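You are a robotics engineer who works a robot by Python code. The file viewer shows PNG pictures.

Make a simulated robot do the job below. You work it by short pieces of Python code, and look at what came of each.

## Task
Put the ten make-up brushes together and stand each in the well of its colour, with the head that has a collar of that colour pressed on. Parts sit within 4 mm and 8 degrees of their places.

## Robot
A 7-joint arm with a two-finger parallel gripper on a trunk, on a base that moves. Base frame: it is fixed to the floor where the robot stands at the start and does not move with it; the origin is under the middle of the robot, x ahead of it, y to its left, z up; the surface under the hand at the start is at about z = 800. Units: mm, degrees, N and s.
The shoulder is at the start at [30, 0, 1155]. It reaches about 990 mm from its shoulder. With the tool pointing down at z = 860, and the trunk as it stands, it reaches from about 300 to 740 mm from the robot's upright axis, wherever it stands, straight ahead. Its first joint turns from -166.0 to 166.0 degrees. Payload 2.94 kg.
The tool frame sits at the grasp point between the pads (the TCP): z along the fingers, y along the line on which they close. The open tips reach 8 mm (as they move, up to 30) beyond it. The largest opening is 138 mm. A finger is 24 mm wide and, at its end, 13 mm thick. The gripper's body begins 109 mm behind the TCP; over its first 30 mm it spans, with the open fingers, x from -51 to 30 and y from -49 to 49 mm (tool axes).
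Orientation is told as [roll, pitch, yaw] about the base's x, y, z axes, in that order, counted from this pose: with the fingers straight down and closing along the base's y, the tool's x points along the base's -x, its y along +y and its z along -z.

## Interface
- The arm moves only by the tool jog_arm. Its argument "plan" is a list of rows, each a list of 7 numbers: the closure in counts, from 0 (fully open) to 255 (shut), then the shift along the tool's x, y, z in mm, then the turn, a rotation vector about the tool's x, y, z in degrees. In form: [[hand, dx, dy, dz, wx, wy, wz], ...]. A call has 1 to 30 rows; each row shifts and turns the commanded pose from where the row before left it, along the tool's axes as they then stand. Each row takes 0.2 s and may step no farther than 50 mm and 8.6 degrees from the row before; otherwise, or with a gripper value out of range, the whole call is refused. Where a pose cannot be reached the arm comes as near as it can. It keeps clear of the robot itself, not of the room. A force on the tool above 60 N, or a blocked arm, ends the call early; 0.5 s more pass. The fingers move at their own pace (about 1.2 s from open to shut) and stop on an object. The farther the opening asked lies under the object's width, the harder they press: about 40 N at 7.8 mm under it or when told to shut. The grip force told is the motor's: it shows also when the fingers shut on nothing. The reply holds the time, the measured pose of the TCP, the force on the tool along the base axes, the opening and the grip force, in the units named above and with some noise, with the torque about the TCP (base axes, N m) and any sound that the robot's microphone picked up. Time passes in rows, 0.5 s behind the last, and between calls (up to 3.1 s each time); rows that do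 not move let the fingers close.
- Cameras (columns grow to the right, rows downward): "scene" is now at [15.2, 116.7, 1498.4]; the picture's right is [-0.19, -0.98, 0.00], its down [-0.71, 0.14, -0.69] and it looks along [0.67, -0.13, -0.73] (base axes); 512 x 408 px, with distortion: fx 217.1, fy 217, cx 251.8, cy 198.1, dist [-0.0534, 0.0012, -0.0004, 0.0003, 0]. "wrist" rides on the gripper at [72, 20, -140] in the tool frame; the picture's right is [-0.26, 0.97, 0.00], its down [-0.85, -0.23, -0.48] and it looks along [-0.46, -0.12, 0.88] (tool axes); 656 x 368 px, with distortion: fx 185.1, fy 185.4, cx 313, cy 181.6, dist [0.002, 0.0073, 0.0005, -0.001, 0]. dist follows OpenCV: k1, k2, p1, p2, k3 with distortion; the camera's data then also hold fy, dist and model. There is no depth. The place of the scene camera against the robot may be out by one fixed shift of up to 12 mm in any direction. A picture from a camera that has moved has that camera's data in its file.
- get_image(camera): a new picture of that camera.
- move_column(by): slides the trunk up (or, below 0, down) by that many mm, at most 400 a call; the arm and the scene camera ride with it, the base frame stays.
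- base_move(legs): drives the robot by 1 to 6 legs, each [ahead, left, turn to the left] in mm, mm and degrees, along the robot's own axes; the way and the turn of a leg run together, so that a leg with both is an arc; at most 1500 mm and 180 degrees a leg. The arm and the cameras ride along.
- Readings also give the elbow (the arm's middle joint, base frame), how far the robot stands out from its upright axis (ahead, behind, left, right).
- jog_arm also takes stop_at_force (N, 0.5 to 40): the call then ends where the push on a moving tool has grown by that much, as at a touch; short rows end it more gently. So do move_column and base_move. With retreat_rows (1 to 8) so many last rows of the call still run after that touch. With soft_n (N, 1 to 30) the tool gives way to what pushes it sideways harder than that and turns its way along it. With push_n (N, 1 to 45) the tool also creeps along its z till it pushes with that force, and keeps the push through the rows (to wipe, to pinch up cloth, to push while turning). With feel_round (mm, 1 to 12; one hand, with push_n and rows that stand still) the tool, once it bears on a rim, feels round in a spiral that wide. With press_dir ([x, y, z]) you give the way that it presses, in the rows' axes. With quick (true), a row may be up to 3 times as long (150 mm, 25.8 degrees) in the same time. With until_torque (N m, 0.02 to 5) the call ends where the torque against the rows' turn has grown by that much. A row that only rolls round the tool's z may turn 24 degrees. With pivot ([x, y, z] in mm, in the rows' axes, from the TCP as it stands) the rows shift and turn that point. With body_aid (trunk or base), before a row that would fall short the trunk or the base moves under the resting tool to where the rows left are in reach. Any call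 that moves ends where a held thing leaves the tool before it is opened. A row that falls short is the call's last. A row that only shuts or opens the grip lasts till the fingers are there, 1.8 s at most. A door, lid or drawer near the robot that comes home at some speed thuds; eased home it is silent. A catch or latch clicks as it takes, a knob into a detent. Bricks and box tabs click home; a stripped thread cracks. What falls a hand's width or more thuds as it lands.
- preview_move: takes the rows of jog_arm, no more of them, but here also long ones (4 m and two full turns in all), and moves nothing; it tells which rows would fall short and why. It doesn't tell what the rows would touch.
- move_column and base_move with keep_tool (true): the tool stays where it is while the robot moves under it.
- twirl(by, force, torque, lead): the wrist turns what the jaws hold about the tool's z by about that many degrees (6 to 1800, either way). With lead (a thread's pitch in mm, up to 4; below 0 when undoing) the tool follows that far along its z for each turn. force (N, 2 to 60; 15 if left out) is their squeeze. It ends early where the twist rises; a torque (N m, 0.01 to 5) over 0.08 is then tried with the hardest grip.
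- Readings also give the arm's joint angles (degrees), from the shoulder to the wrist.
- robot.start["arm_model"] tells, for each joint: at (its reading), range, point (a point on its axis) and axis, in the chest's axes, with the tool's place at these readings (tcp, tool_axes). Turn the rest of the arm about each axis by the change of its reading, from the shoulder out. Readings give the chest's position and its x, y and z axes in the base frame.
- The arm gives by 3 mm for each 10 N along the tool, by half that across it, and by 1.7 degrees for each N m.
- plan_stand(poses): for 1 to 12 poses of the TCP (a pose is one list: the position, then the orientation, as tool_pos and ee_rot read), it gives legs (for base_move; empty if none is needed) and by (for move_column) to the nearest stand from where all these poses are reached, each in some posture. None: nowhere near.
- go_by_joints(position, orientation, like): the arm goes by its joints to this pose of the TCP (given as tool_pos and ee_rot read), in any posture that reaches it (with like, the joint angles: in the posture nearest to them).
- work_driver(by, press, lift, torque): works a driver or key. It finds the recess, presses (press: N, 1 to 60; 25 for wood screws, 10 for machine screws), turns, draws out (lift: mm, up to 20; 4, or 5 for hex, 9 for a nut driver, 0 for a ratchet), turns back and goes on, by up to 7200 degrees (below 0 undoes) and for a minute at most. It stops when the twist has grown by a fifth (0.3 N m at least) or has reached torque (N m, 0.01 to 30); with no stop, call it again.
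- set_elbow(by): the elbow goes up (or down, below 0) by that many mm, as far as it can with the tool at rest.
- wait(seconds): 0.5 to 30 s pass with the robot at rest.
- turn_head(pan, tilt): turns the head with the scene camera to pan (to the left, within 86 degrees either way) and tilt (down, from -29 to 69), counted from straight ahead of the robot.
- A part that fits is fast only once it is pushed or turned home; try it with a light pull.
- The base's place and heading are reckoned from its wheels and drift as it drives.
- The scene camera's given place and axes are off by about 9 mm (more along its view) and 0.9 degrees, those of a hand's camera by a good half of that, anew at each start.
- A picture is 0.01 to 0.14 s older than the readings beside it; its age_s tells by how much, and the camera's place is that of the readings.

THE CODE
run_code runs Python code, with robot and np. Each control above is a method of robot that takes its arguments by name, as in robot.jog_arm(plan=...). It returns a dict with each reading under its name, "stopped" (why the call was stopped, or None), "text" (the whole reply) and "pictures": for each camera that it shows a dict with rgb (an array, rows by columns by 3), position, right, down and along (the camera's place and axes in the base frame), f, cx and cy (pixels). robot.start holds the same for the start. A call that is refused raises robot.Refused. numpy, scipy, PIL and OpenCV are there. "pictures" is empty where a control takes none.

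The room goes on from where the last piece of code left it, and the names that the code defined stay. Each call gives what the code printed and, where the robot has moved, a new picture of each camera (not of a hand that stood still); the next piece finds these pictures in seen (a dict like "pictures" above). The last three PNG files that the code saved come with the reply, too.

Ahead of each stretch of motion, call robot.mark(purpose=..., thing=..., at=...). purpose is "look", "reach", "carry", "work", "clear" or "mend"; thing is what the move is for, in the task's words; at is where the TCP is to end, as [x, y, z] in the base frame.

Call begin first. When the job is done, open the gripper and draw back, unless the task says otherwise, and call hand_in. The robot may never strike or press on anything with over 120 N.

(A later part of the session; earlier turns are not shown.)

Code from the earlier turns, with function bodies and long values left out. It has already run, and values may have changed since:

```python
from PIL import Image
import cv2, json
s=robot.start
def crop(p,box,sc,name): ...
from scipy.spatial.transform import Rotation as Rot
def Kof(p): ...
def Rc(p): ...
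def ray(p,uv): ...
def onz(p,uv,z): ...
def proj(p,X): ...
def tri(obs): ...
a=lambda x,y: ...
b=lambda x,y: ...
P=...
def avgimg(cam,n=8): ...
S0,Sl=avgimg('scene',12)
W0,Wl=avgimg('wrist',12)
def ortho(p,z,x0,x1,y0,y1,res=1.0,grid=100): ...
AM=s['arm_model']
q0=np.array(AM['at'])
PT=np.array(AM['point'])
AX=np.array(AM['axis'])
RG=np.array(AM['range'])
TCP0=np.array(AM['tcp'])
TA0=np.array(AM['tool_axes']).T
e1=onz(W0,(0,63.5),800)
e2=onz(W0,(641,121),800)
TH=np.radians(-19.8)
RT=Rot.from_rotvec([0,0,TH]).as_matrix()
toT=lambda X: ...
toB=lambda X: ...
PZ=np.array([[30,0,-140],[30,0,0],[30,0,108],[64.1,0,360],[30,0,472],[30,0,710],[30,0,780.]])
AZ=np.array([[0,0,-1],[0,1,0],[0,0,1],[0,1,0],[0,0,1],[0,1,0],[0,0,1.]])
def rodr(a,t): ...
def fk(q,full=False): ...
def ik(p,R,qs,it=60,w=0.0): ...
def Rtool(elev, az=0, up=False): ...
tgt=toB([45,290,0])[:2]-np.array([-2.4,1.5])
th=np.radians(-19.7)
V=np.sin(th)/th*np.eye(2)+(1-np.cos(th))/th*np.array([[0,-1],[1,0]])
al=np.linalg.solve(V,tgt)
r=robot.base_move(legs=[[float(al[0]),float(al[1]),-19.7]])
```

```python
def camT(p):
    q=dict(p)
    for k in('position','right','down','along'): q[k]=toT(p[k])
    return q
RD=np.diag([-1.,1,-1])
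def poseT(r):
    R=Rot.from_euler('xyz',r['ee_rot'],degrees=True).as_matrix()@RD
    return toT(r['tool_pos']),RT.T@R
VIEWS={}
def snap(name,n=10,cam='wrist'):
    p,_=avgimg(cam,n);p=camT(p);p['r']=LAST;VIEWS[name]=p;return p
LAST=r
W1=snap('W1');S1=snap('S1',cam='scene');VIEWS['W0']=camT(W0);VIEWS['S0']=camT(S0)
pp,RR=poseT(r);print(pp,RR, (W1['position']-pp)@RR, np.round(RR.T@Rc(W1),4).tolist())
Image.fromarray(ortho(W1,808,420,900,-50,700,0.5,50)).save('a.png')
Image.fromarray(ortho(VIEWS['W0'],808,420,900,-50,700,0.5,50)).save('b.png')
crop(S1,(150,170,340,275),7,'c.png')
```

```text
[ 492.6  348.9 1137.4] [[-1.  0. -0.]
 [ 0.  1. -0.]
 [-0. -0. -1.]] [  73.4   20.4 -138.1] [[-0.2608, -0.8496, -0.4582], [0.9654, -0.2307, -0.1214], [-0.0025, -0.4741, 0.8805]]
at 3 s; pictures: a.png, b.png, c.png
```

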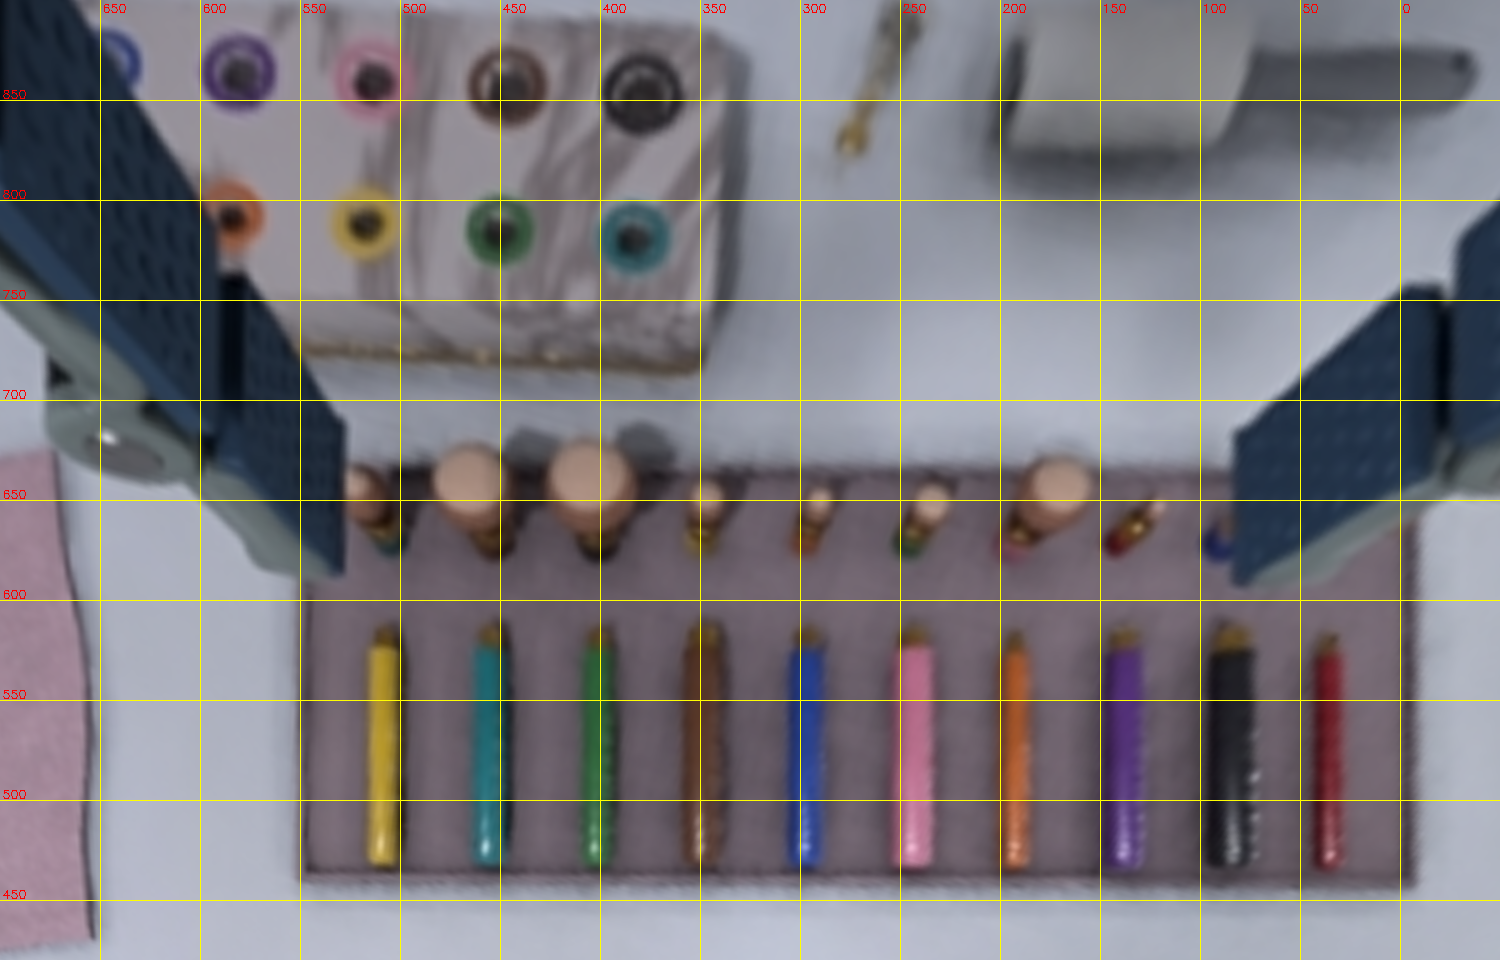

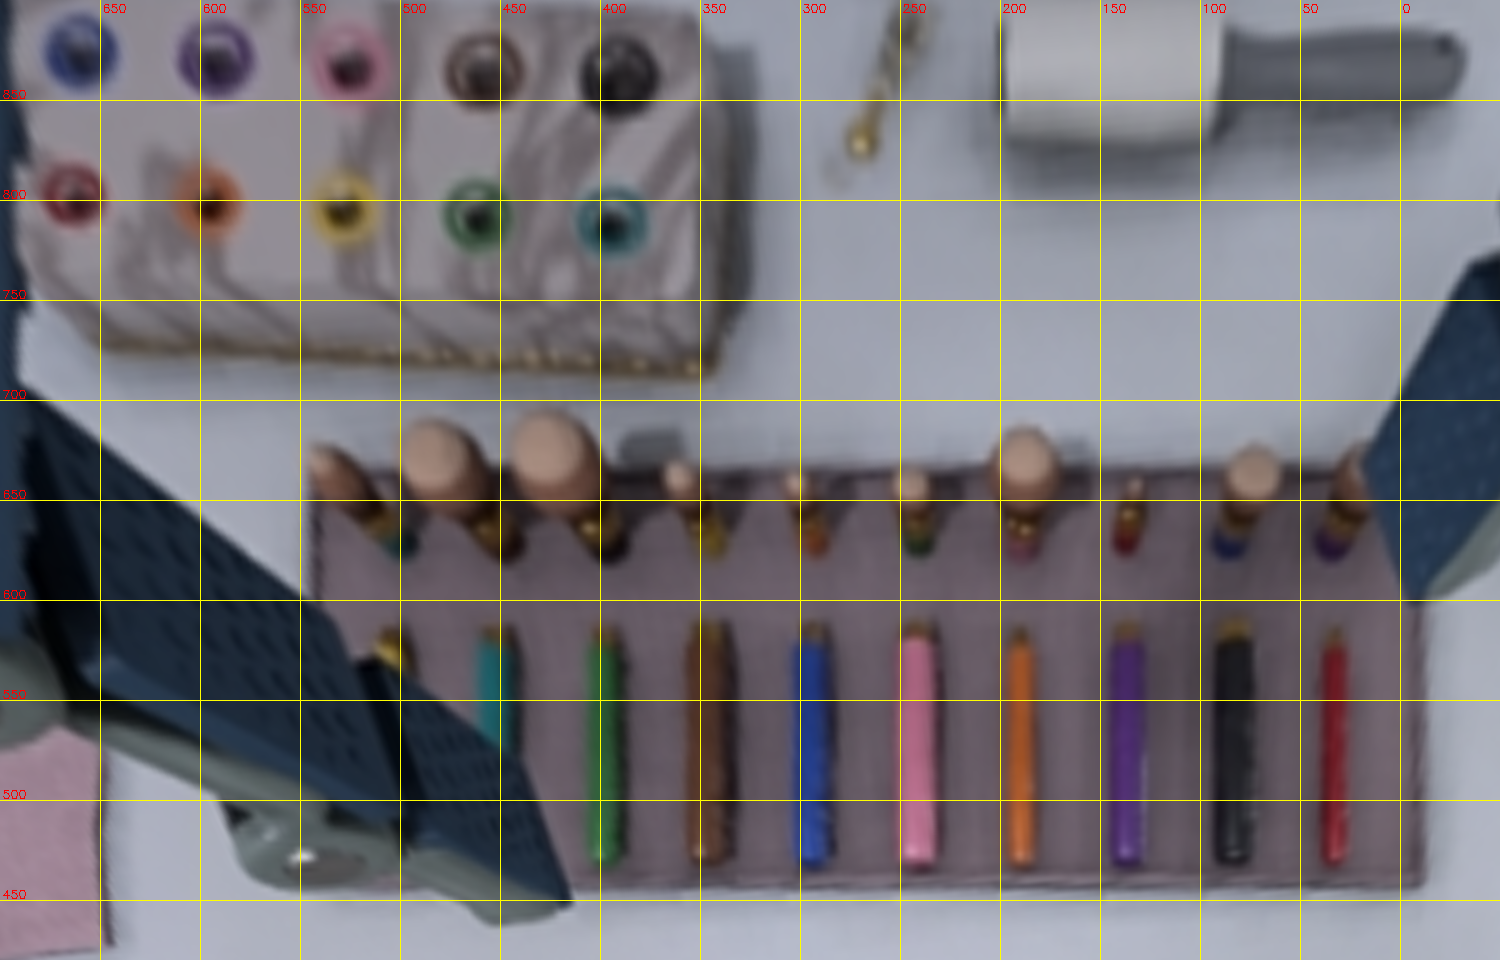

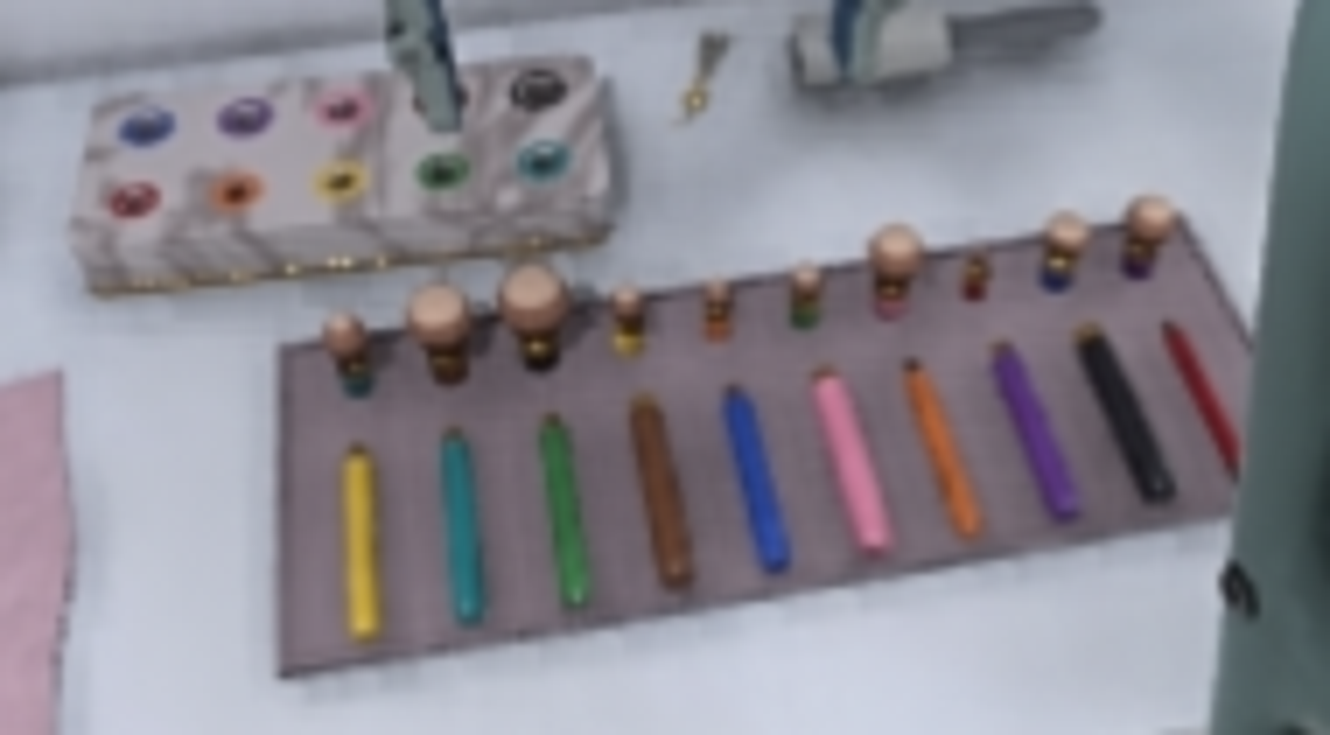

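```python
from scipy.spatial.transform import Slerp
from scipy.interpolate import PchipInterpolator
CMD=list(poseT(LAST)); GR=0
def path(wps,start=None,vmax=42,wmax=7.5,ease=True,nmin=1):
    """smooth path through waypoints [(p,R),...] (table frame) -> list of poses"""
    st=start or CMD
    ps=np.array([st[0]]+[w[0] for w in wps],float);Rs=Rot.from_matrix([st[1]]+[w[1] for w in wps])
    d=[max(np.linalg.norm(ps[i+1]-ps[i])/vmax,np.degrees((Rs[i].inv()*Rs[i+1]).magnitude())/wmax,1e-3) for i in range(len(wps))]
    t=np.r_[0,np.cumsum(d)]
    f=PchipInterpolator(t,ps,axis=0) if len(wps)>1 else (lambda x:ps[0]+np.outer(x/t[-1],ps[1]-ps[0]))
    sl=Slerp(t,Rs)
    n=max(nmin,int(np.ceil(t[-1])))
    while True:
        w=np.ones(n)
        if ease and n>=3: w[0]=w[-1]=0.45
        if ease and n>=6: w[0]=w[-1]=0.35;w[1]=w[-2]=0.75
        x=np.clip(np.cumsum(w)/w.sum()*t[-1],0,t[-1])
        P_=np.vstack([ps[0],f(x)]);R_=sl(np.r_[0,x])
        if np.linalg.norm(np.diff(P_,axis=0),axis=1).max()<=min(49,vmax*1.15) and np.degrees((R_[:-1].inv()*R_[1:]).magnitude()).max()<=min(8.5,wmax*1.13): break
        n+=1
    return [(P_[i],R_[i].as_matrix()) for i in range(1,n+1)]
def rows(poses,g,start=None):
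    p,R=start or CMD;out=[]
    for i,(p2,R2) in enumerate(poses):
        gi=g[i] if hasattr(g,'__len__') else g
        out.append([float(gi)]+[float(x) for x in (p2-p)@R]+[float(x) for x in Rot.from_matrix(R.T@R2).as_rotvec(degrees=True)]);p,R=p2,R2
    return out
def show(r):
    p,R=poseT(r);F=toT(r['wrist_force']);M=toT(r['moment'])
    er=Rot.from_matrix(R@CMD[1].T).as_rotvec(degrees=True)
    print(f"t={r['time_s']} p={p} dp={p-CMD[0]} dr={er} F={F} M={np.round(M*1000)} gap={r['finger_gap']} grip={r['grip_force']} q={np.round(r['joint angles']).astype(int).tolist()} chest={toT(r['chest position'])}")
    if r['stopped']: print('STOPPED:',r['stopped'])
    known=('time_s','tool_pos','ee_rot','wrist_force','moment','finger_gap','grip_force','joint angles','elbow','trunk travel','robot x','stands out','chest','head pan')
    for l in r['text'].split('\n'):
        if not l.startswith(known): print('  >>',l)
def run(poses,g=None,**kw):
    global CMD,LAST,GR
    g=GR if g is None else g
    pl=rows(poses,g)
    r=robot.jog_arm(plan=pl,**kw);LAST=r;GR=pl[-1][0]
    CMD=[np.array(poses[-1][0]),np.array(poses[-1][1])]
    show(r)
    if r['stopped']: CMD=list(poseT(r))
    return r
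def mark(pu,th,p): robot.mark(purpose=pu,thing=th,at=[round(float(x),1) for x in toB(p)])
RG35=Rtool(125);RP35=Rtool(35)
tp=np.array([585,349,895.])
pl=path([(tp,RG35)])
print(len(pl),robot.preview_move(plan=rows(pl,185))['text'])
mark('reach','brown handle',[567,349,835])
r=run(pl,185)
W2=snap('W2');crop(W2,(0,0,656,368),2,'a.png')
```

```text
8 every row is in reach
t=5.2 p=[587.7 348.8 892.3] dp=[ 2.7 -0.2 -2.7] dr=[ 0.   0.1 -0.2] F=[ 0.4 -1.2  0.2] M=[  1. -32.  10.] gap=38.4 grip=0.1 q=[-7, 68, -5, 52, 6, 95, 2] chest=[  50.1  294.6 1154.6]
  >> joints allow a turn about the tool's z of: [190.0, -190.0]
at 5 s; pictures: scene, wrist, a.png
```

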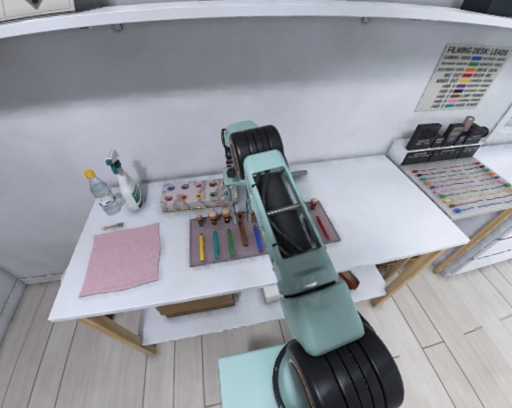

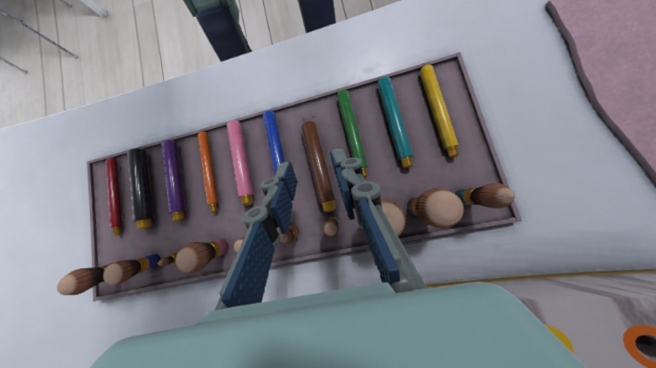

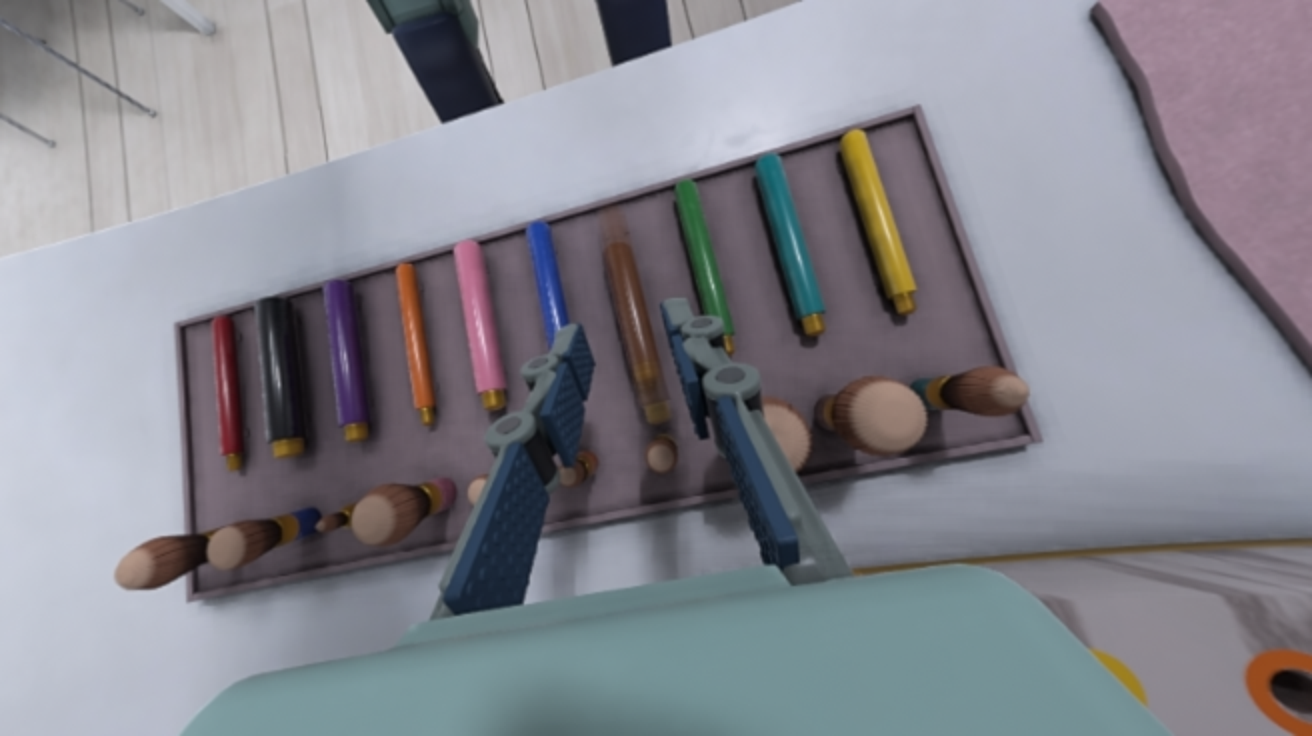

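```python
p,ps=avgimg('wrist',8)
ims=[seen['wrist']['rgb']]+[q['rgb'] for q in ps]
Image.fromarray(np.hstack([cv2.resize(i[90:250,285:365],None,fx=2,fy=2,interpolation=cv2.INTER_CUBIC) for i in ims])).save('a.png')
crop(p,(200,60,460,260),5,'b.png')
print([q['age_s'] for q in ps])
```

```text
[0.052, 0.052, 0.052, 0.052, 0.052, 0.052, 0.052, 0.052]
at 5 s; pictures: a.png, b.png
```

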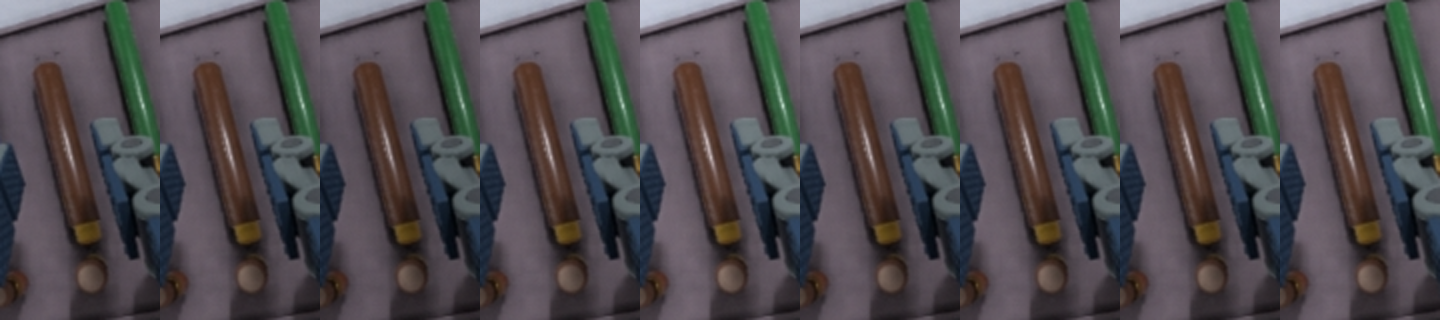

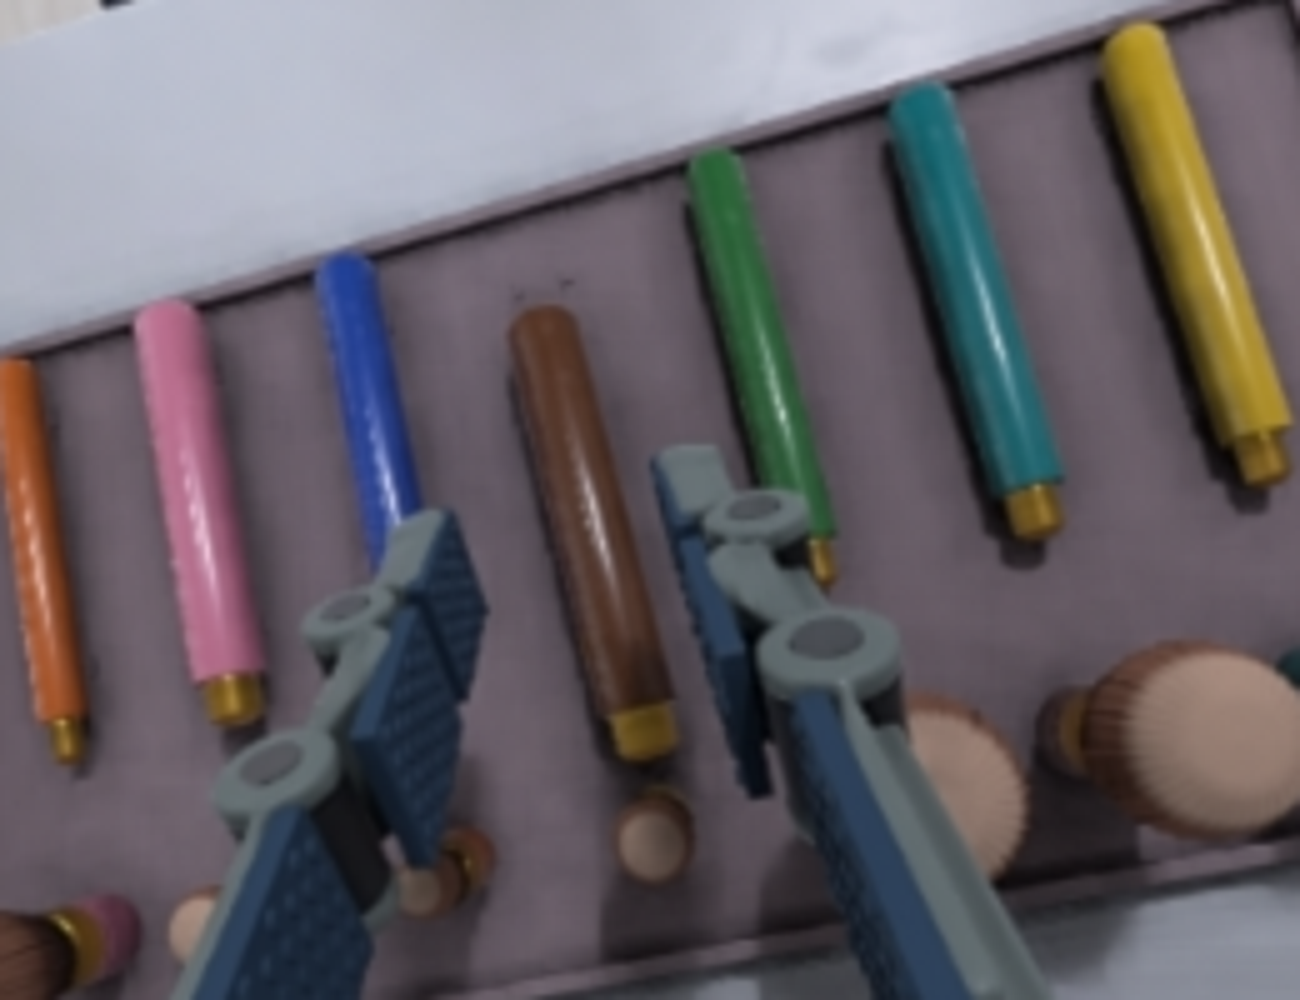

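```python
W2=snap('W2')
Image.fromarray(ortho(W2,810,440,700,0,560,0.4,50)).save('a.png')
crop(W2,(45,225,245,305),7,'b.png')
crop(W2,(250,135,420,245),8,'c.png')
pp,RR=poseT(LAST);print((W2['position']-pp)@RR, np.round(RR.T@Rc(W2),4).tolist(),W2['position'])
r=robot.get_image(camera='wrist');print(r['taken'])
```

```text
[  72.2   19.6 -137.4] [[-0.2628, -0.849, -0.4584], [0.9648, -0.2311, -0.1253], [0.0005, -0.4753, 0.8798]] [ 607.7  368.3 1046.2]
at 5 s; pictures: a.png, b.png, c.png
```

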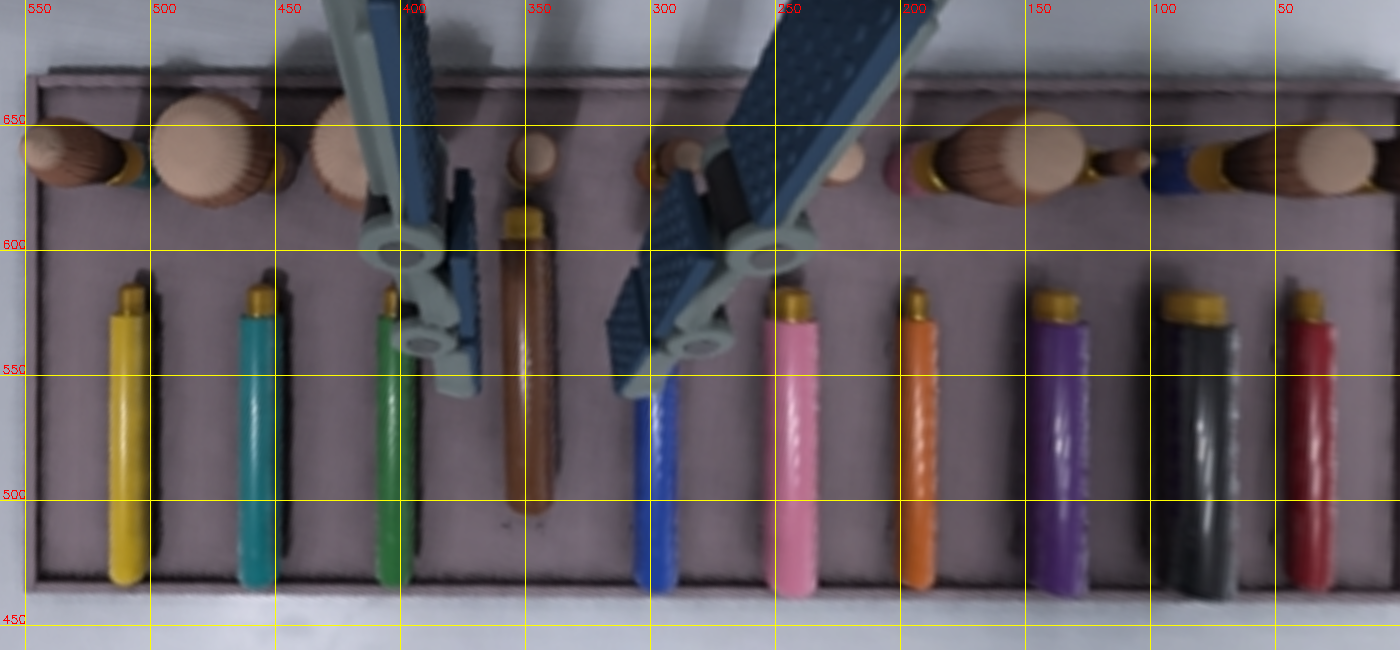

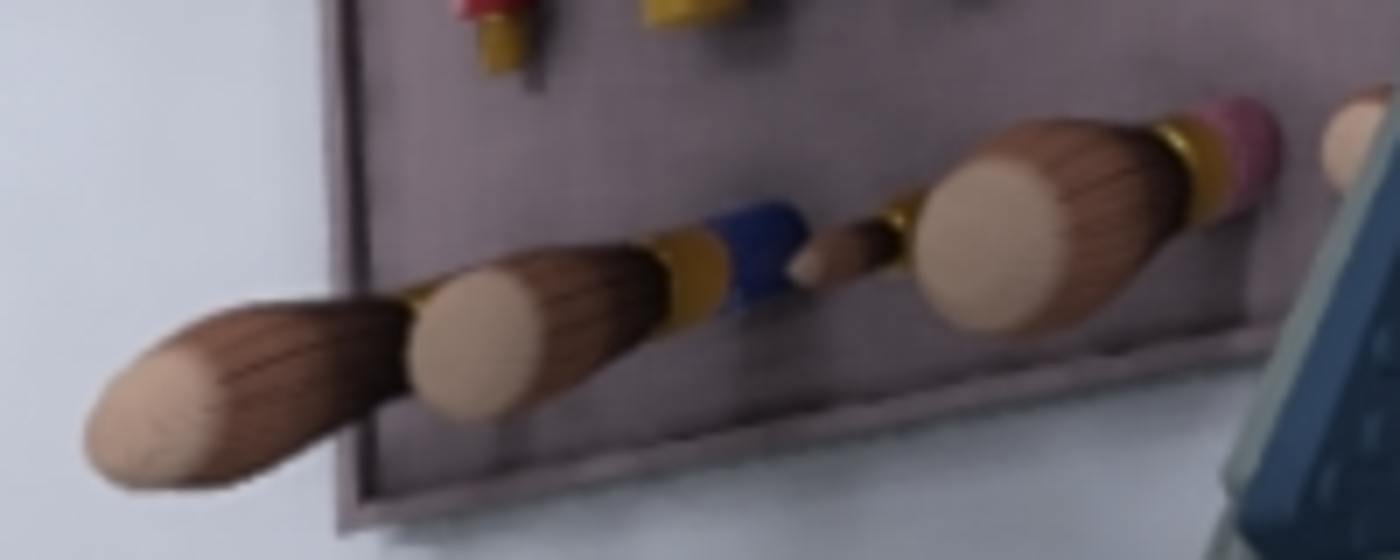

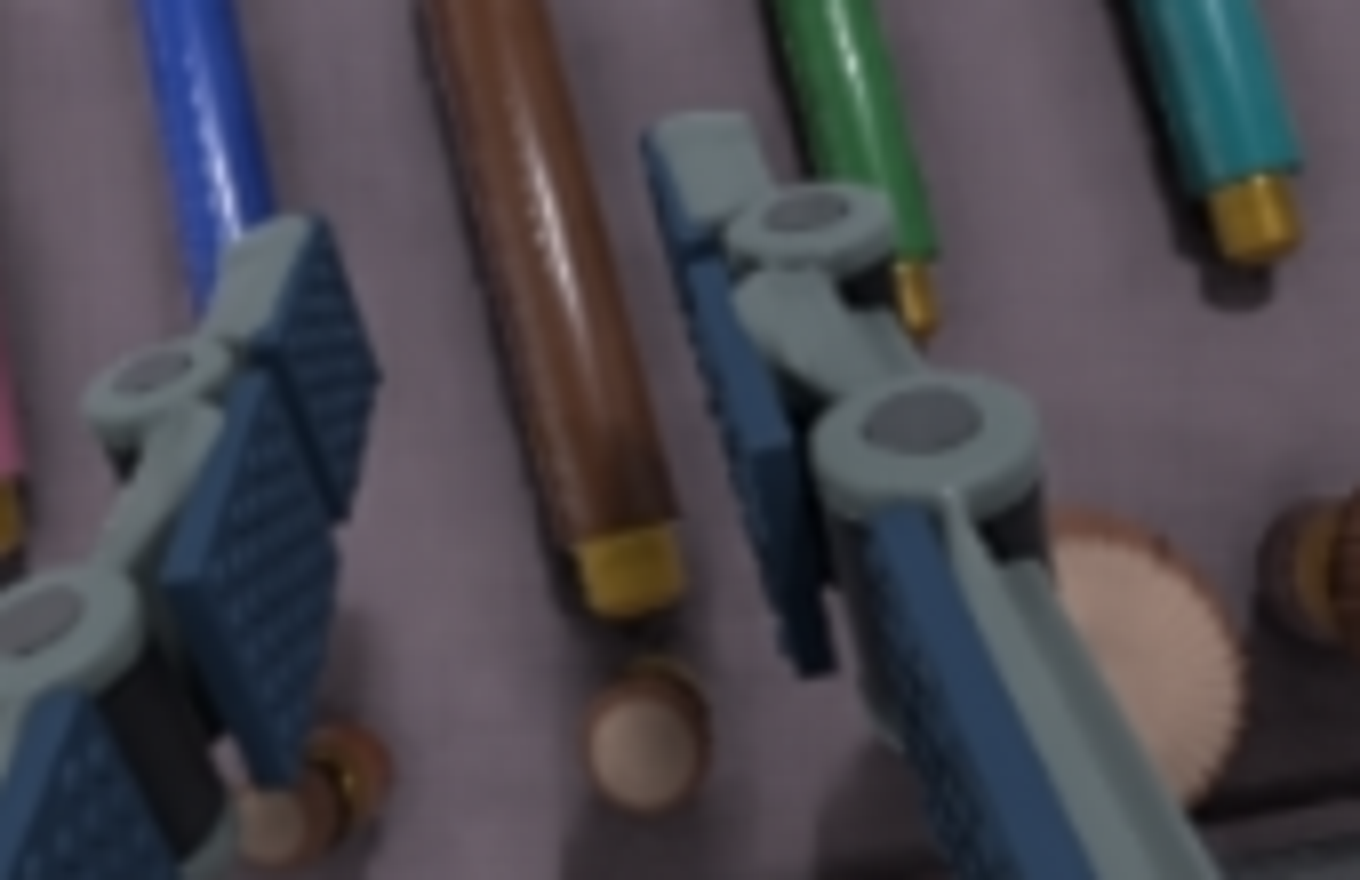

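```python
def camTool(p):
    pp,RR=poseT(p['r']);q=dict(p);q['position']=(p['position']-pp)@RR
    for k in('right','down','along'): q[k]=p[k]@RR
    return q
def onax(p,uv,ax,val):
    o,d=ray(p,uv);return o+d*(val-o[ax])/d[ax]
def px(box,sc): return lambda x,y:(box[0]+(x+.5)/sc-.5,box[1]+(y+.5)/sc-.5)
c=px((250,135),8);CT=camTool(W2)
for n,uv in dict(Ltip1=(328,218),Ltip2=(381,378),Lp1=(275,352),Lp2=(345,520),Lq1=(185,582),Lq2=(292,787)).items(): print(n,onax(CT,c(*uv),1,-19.2),onax(CT,c(*uv),0,12 if n[-1]=='1' else -12))
for n,uv in dict(Rtip1=(640,135),Rp1=(678,255),Rq1=(748,450),Rq2=(800,677)).items(): print(n,onax(CT,c(*uv),0,12 if n[-1]=='1' else -12))
def orthoU(p,u,v0,v1,z0,z1,res=0.25,grid=10):
    zs=np.arange(z1,z0,-res);vs=np.arange(v1,v0,-res)
    Z,Vv=np.meshgrid(zs,vs,indexing='ij')
    uv=proj(p,np.c_[np.full(Z.size,u),Vv.ravel(),Z.ravel()]).reshape(*Z.shape,2).astype(np.float32)
    im=cv2.remap(p['rgb'],uv[...,0],uv[...,1],cv2.INTER_CUBIC)
    if grid:
        for z in np.arange(np.ceil(z0/grid)*grid,z1,grid):
            i=int(round((z1-z)/res)); im[i,::4]=(255,255,0); cv2.putText(im,str(int(z)),(2,i-2),0,0.4,(255,0,0),1)
        for y in np.arange(np.ceil(v0/grid)*grid,v1,grid):
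            j=int(round((v1-y)/res)); im[::4,j]=(255,255,0)
            if y%(2*grid)==0: cv2.putText(im,str(int(y)),(j+2,12),0,0.4,(255,0,0),1)
    return im
crop(W2,(365,165,535,240),8,'a.png')
crop(VIEWS['W0'],(235,185,425,225),8,'b.png')
crop(W1,(225,145,405,205),8,'c.png')
```

```text
Ltip1 [ 12.3 -19.2  28.5] [ 12.  -19.4  29.4]
Ltip2 [ -9.3 -19.2  26.6] [-12.  -20.5  32.1]
Lp1 [ 14.9 -19.2 -11.2] [ 12.  -21.2  -4.8]
Lp2 [ -6.1 -19.2  -9.8] [-12.  -22.1  -0.2]
Lq1 [ 17.4 -19.2 -51.4] [ 12.  -23.  -42.9]
Lq2 [ -4.9 -19.2 -49.3] [-12.  -22.8 -41.2]
Rtip1 [12.  19.4 30.3]
Rp1 [12.  20.3 -5.4]
Rq1 [ 12.   21.8 -42.5]
Rq2 [-12.   21.9 -40.7]
at 5 s; pictures: a.png, b.png, c.png
```

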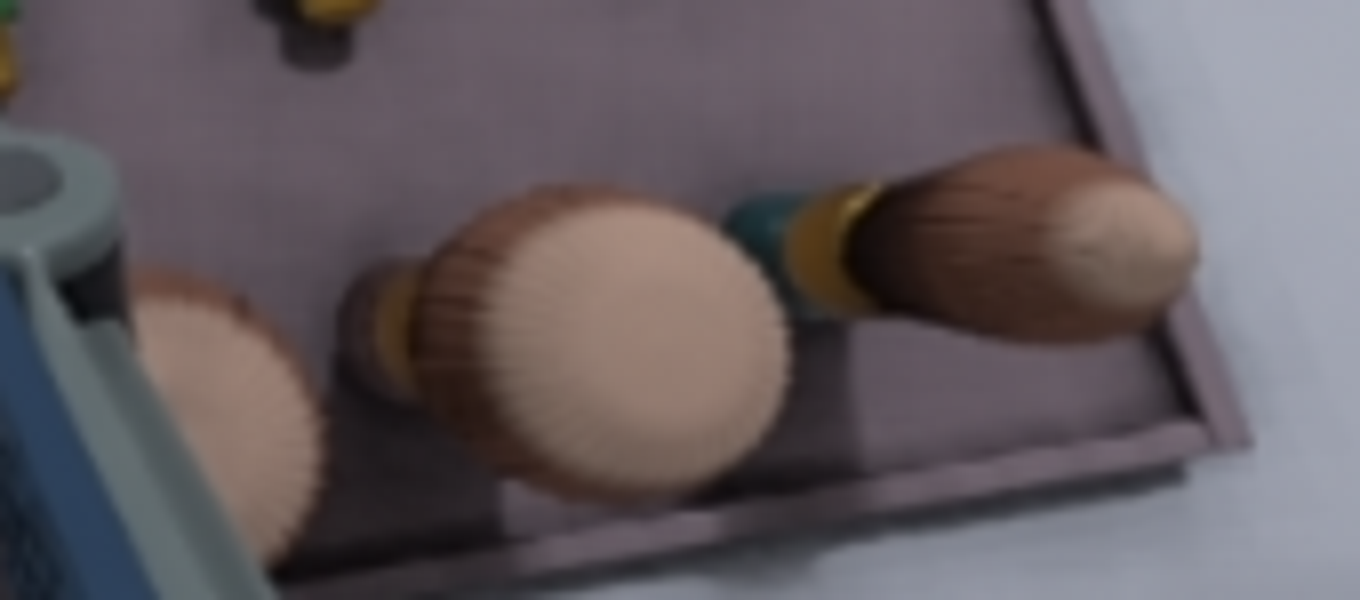

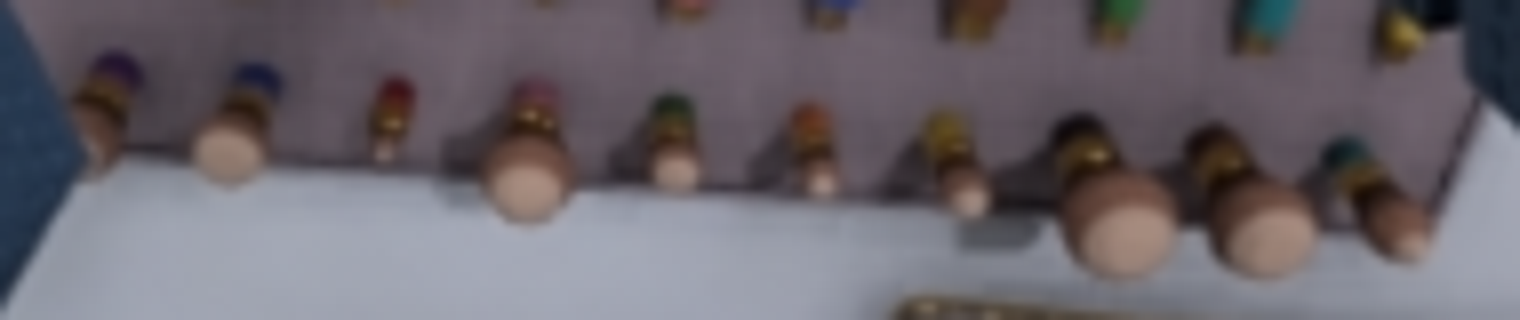

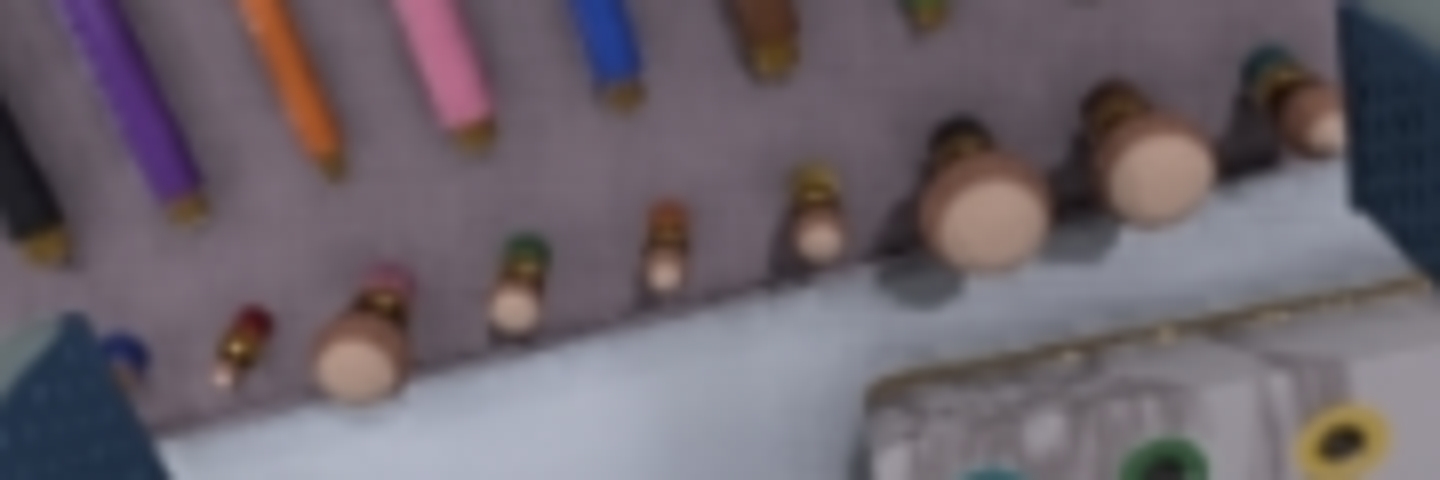

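```python
def rebase():
    global CMD; CMD=list(poseT(LAST))
rebase()
mark('reach','blue handle',[557,297.5,838])
r=run(path([(np.array([563,300,870.]),RG35),(np.array([557,297.5,848.]),RG35)],vmax=25),192)
W3=snap('W3',6)
Image.fromarray(ortho(W3,813,440,700,150,450,0.25,20)).save('a.png')
```

```text
t=6.8 p=[554.1 299.2 847.4] dp=[-2.9  1.7 -0.6] dr=[0.1 0.2 0.2] F=[-0.2 -0.8  0.6] M=[28. 10.  0.] gap=34.4 grip=0.1 q=[-4, 66, -6, 64, 5, 85, -3] chest=[  50.3  294.5 1154.6]
  >> joints allow a turn about the tool's z of: [200.0, -200.0]
at 7 s; pictures: scene, wrist, a.png
```

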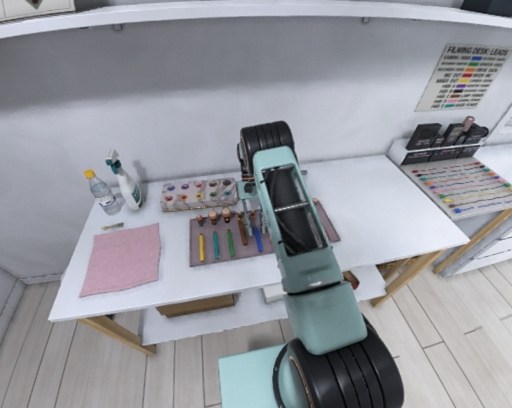

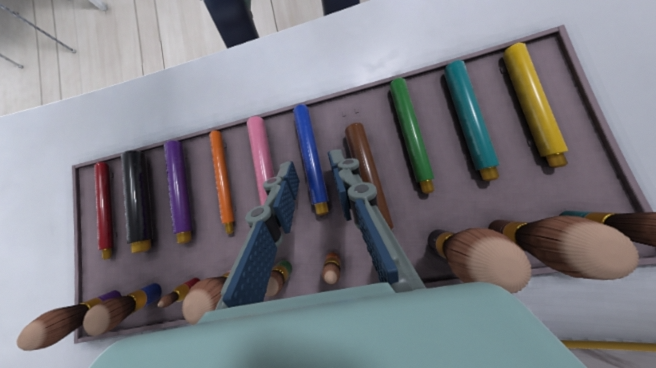

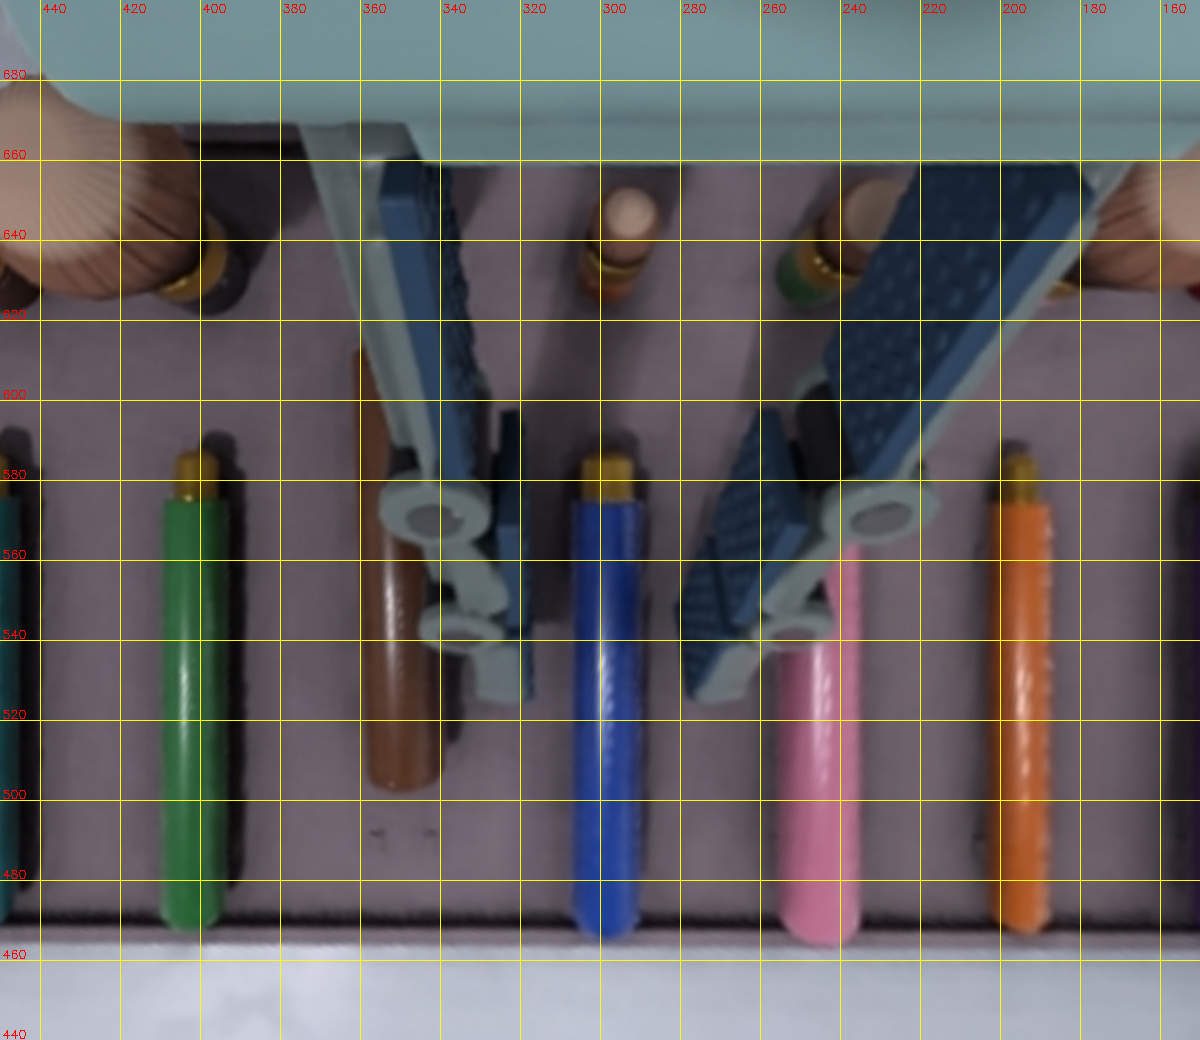

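```python
S3=snap('S3',10,'scene')
im=np.vstack([cv2.resize(q['rgb'][200:270,185:335],None,fx=8,fy=8,interpolation=cv2.INTER_CUBIC) for q in (S1,S3)])
Image.fromarray(im).save('a.png')
crop(W3,(300,100,440,300),6,'b.png')
def fkT(r):
    p,R=fk(r['joint angles']);A=np.array(r['chest axes']).T
    return toT(A@p+r['chest position']),RT.T@A@R
for n in('W1','W2','W3'):
    w=VIEWS[n];pp,RR=poseT(w['r']);pf,Rf=fkT(w['r'])
    print(n,pp,pf,(w['position']-pp)@RR,(w['position']-pf)@Rf,np.round(Rot.from_matrix(RR.T@Rc(w)).as_rotvec(degrees=True),2).tolist(),np.round(Rot.from_matrix(Rf.T@Rc(w)).as_rotvec(degrees=True),2).tolist())
print(LAST['text'])
```

```text
W1 [ 492.6  348.9 1137.4] [ 493.3  349.5 1136.3] [  73.4   20.4 -138.1] [  73.8   20.2 -139.3] [-19.96, -25.79, 102.74] [-19.8, -25.87, 102.81]
W2 [587.7 348.8 892.3] [587.3 347.2 892.9] [  72.2   19.6 -137.4] [  71.6   21.1 -137. ] [-19.84, -26.01, 102.8] [-19.89, -26.02, 102.81]
W3 [554.1 299.2 847.4] [556.  299.8 847.3] [  70.    20.5 -139.9] [  71.5   19.9 -139. ] [-19.87, -26.04, 102.66] [-19.84, -26.0, 102.78]
time_s: 6.8
tool_pos: [622.7, 93.8, 847.4]
ee_rot: [0.1, 35.2, -19.5]
wrist_force: [-0.5, -0.7, 0.6]
moment: [0.03, 0.0, 0.0]
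finger_gap: 34.4
grip_force: 0.1
joint angles: [-4.0, 66.2, -5.6, 64.1, 4.8, 85.1, -2.7]
elbow: [503.1, 151.5, 1273.3]
joints allow a turn about the tool's z of: [200.0, -200.0]
trunk travel left (down, up): [-375.0, 79.0]
robot x, y, heading: [147.1, 260.0, -20.3]
stands out: [712.0, 283.0, 283.0, 283.0]
chest position: [147.1, 260.0, 1154.6]
chest axes: [[0.938, -0.3467, -0.0001], [0.3467, 0.938, 0.0], [0.0001, -0.0001, 1.0]]
head pan, tilt: [-10.9, 46.7]
at 7 s; pictures: a.png, b.png
```

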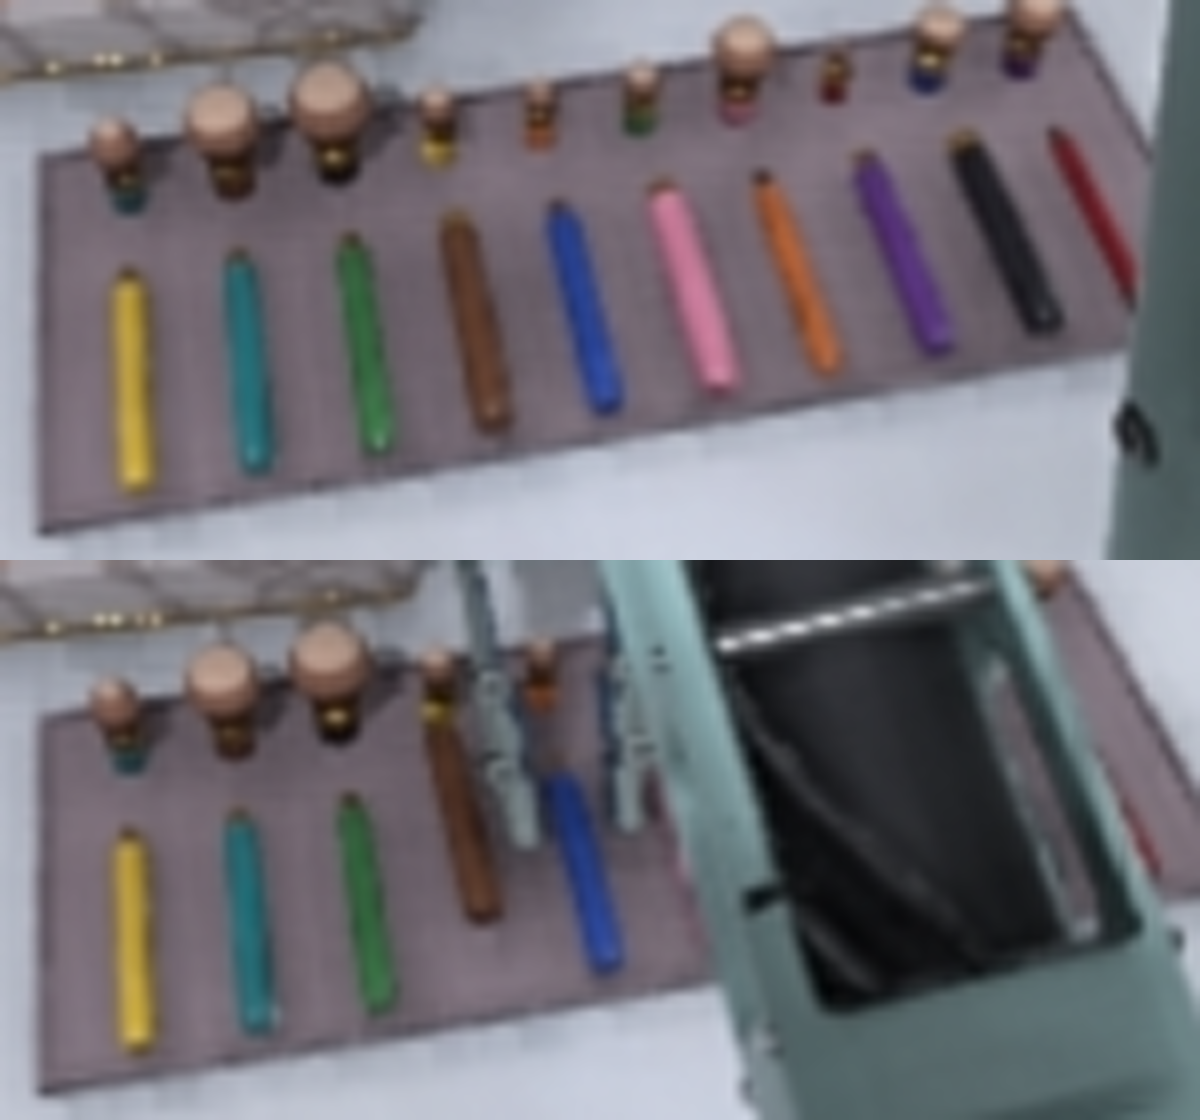

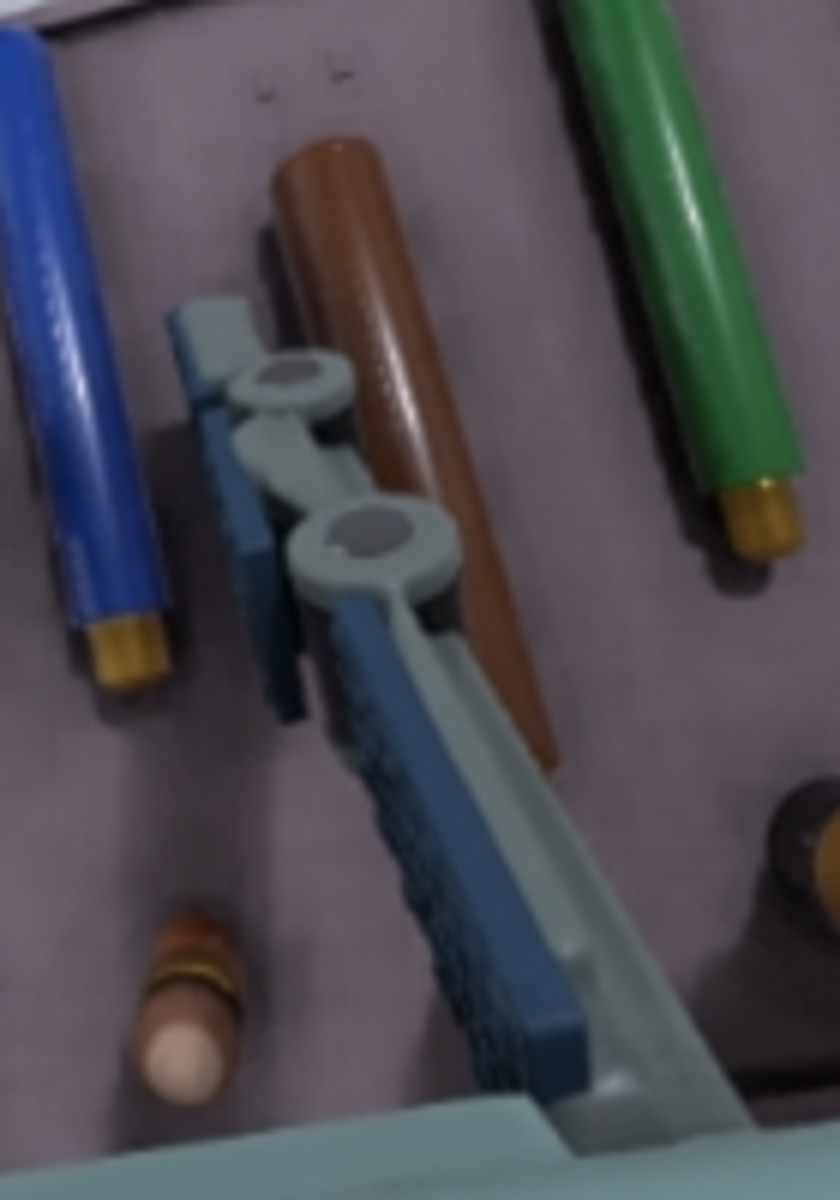

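```python
ims=[W3['rgb']]
for i in range(3):
    r=robot.wait(seconds=0.5);LAST=r
    w=camT(robot.get_image(camera='wrist')['pictures']['wrist']);ims.append(w['rgb'])
    pp,RR=poseT(r);pf,Rf=fkT(r)
    print(r['time_s'],pp,pf,w['position'],np.round(w['along'],4).tolist(),r['joint angles'],r['ee_rot'],r['wrist_force'],list(r['pictures'].keys()))
print(W3['position'],np.round(W3['along'],4).tolist())
Image.fromarray(np.hstack([cv2.resize(i[100:250,320:410],None,fx=4,fy=4,interpolation=cv2.INTER_CUBIC) for i in ims])).save('a.png')
```

```text
7.3 [553.8 299.6 847.9] [555.7 299.8 847.8] [ 577.   320.  1002.6] [-0.1294, -0.1245, -0.9838] [-4.0, 66.0, -5.6, 64.4, 4.8, 84.9, -2.7] [0.0, 35.1, -19.5] [-1.0, 0.1, -0.3] []
7.8 [555.5 300.5 847.9] [555.7 299.8 847.8] [ 575.2  319.  1003.1] [-0.1304, -0.1259, -0.9835] [-4.0, 66.0, -5.6, 64.4, 4.8, 84.9, -2.7] [0.0, 35.1, -19.5] [0.7, 0.1, 0.1] []
8.3 [555.5 300.5 847.8] [555.7 299.8 847.8] [ 575.2  319.  1003.1] [-0.1304, -0.1259, -0.9835] [-4.0, 66.0, -5.6, 64.4, 4.8, 84.9, -2.7] [0.0, 35.1, -19.5] [0.0, 0.0, 0.5] []
[ 577.5  319.6 1002.1] [-0.131, -0.124, -0.9836]
at 8 s; pictures: scene, wrist, a.png
```

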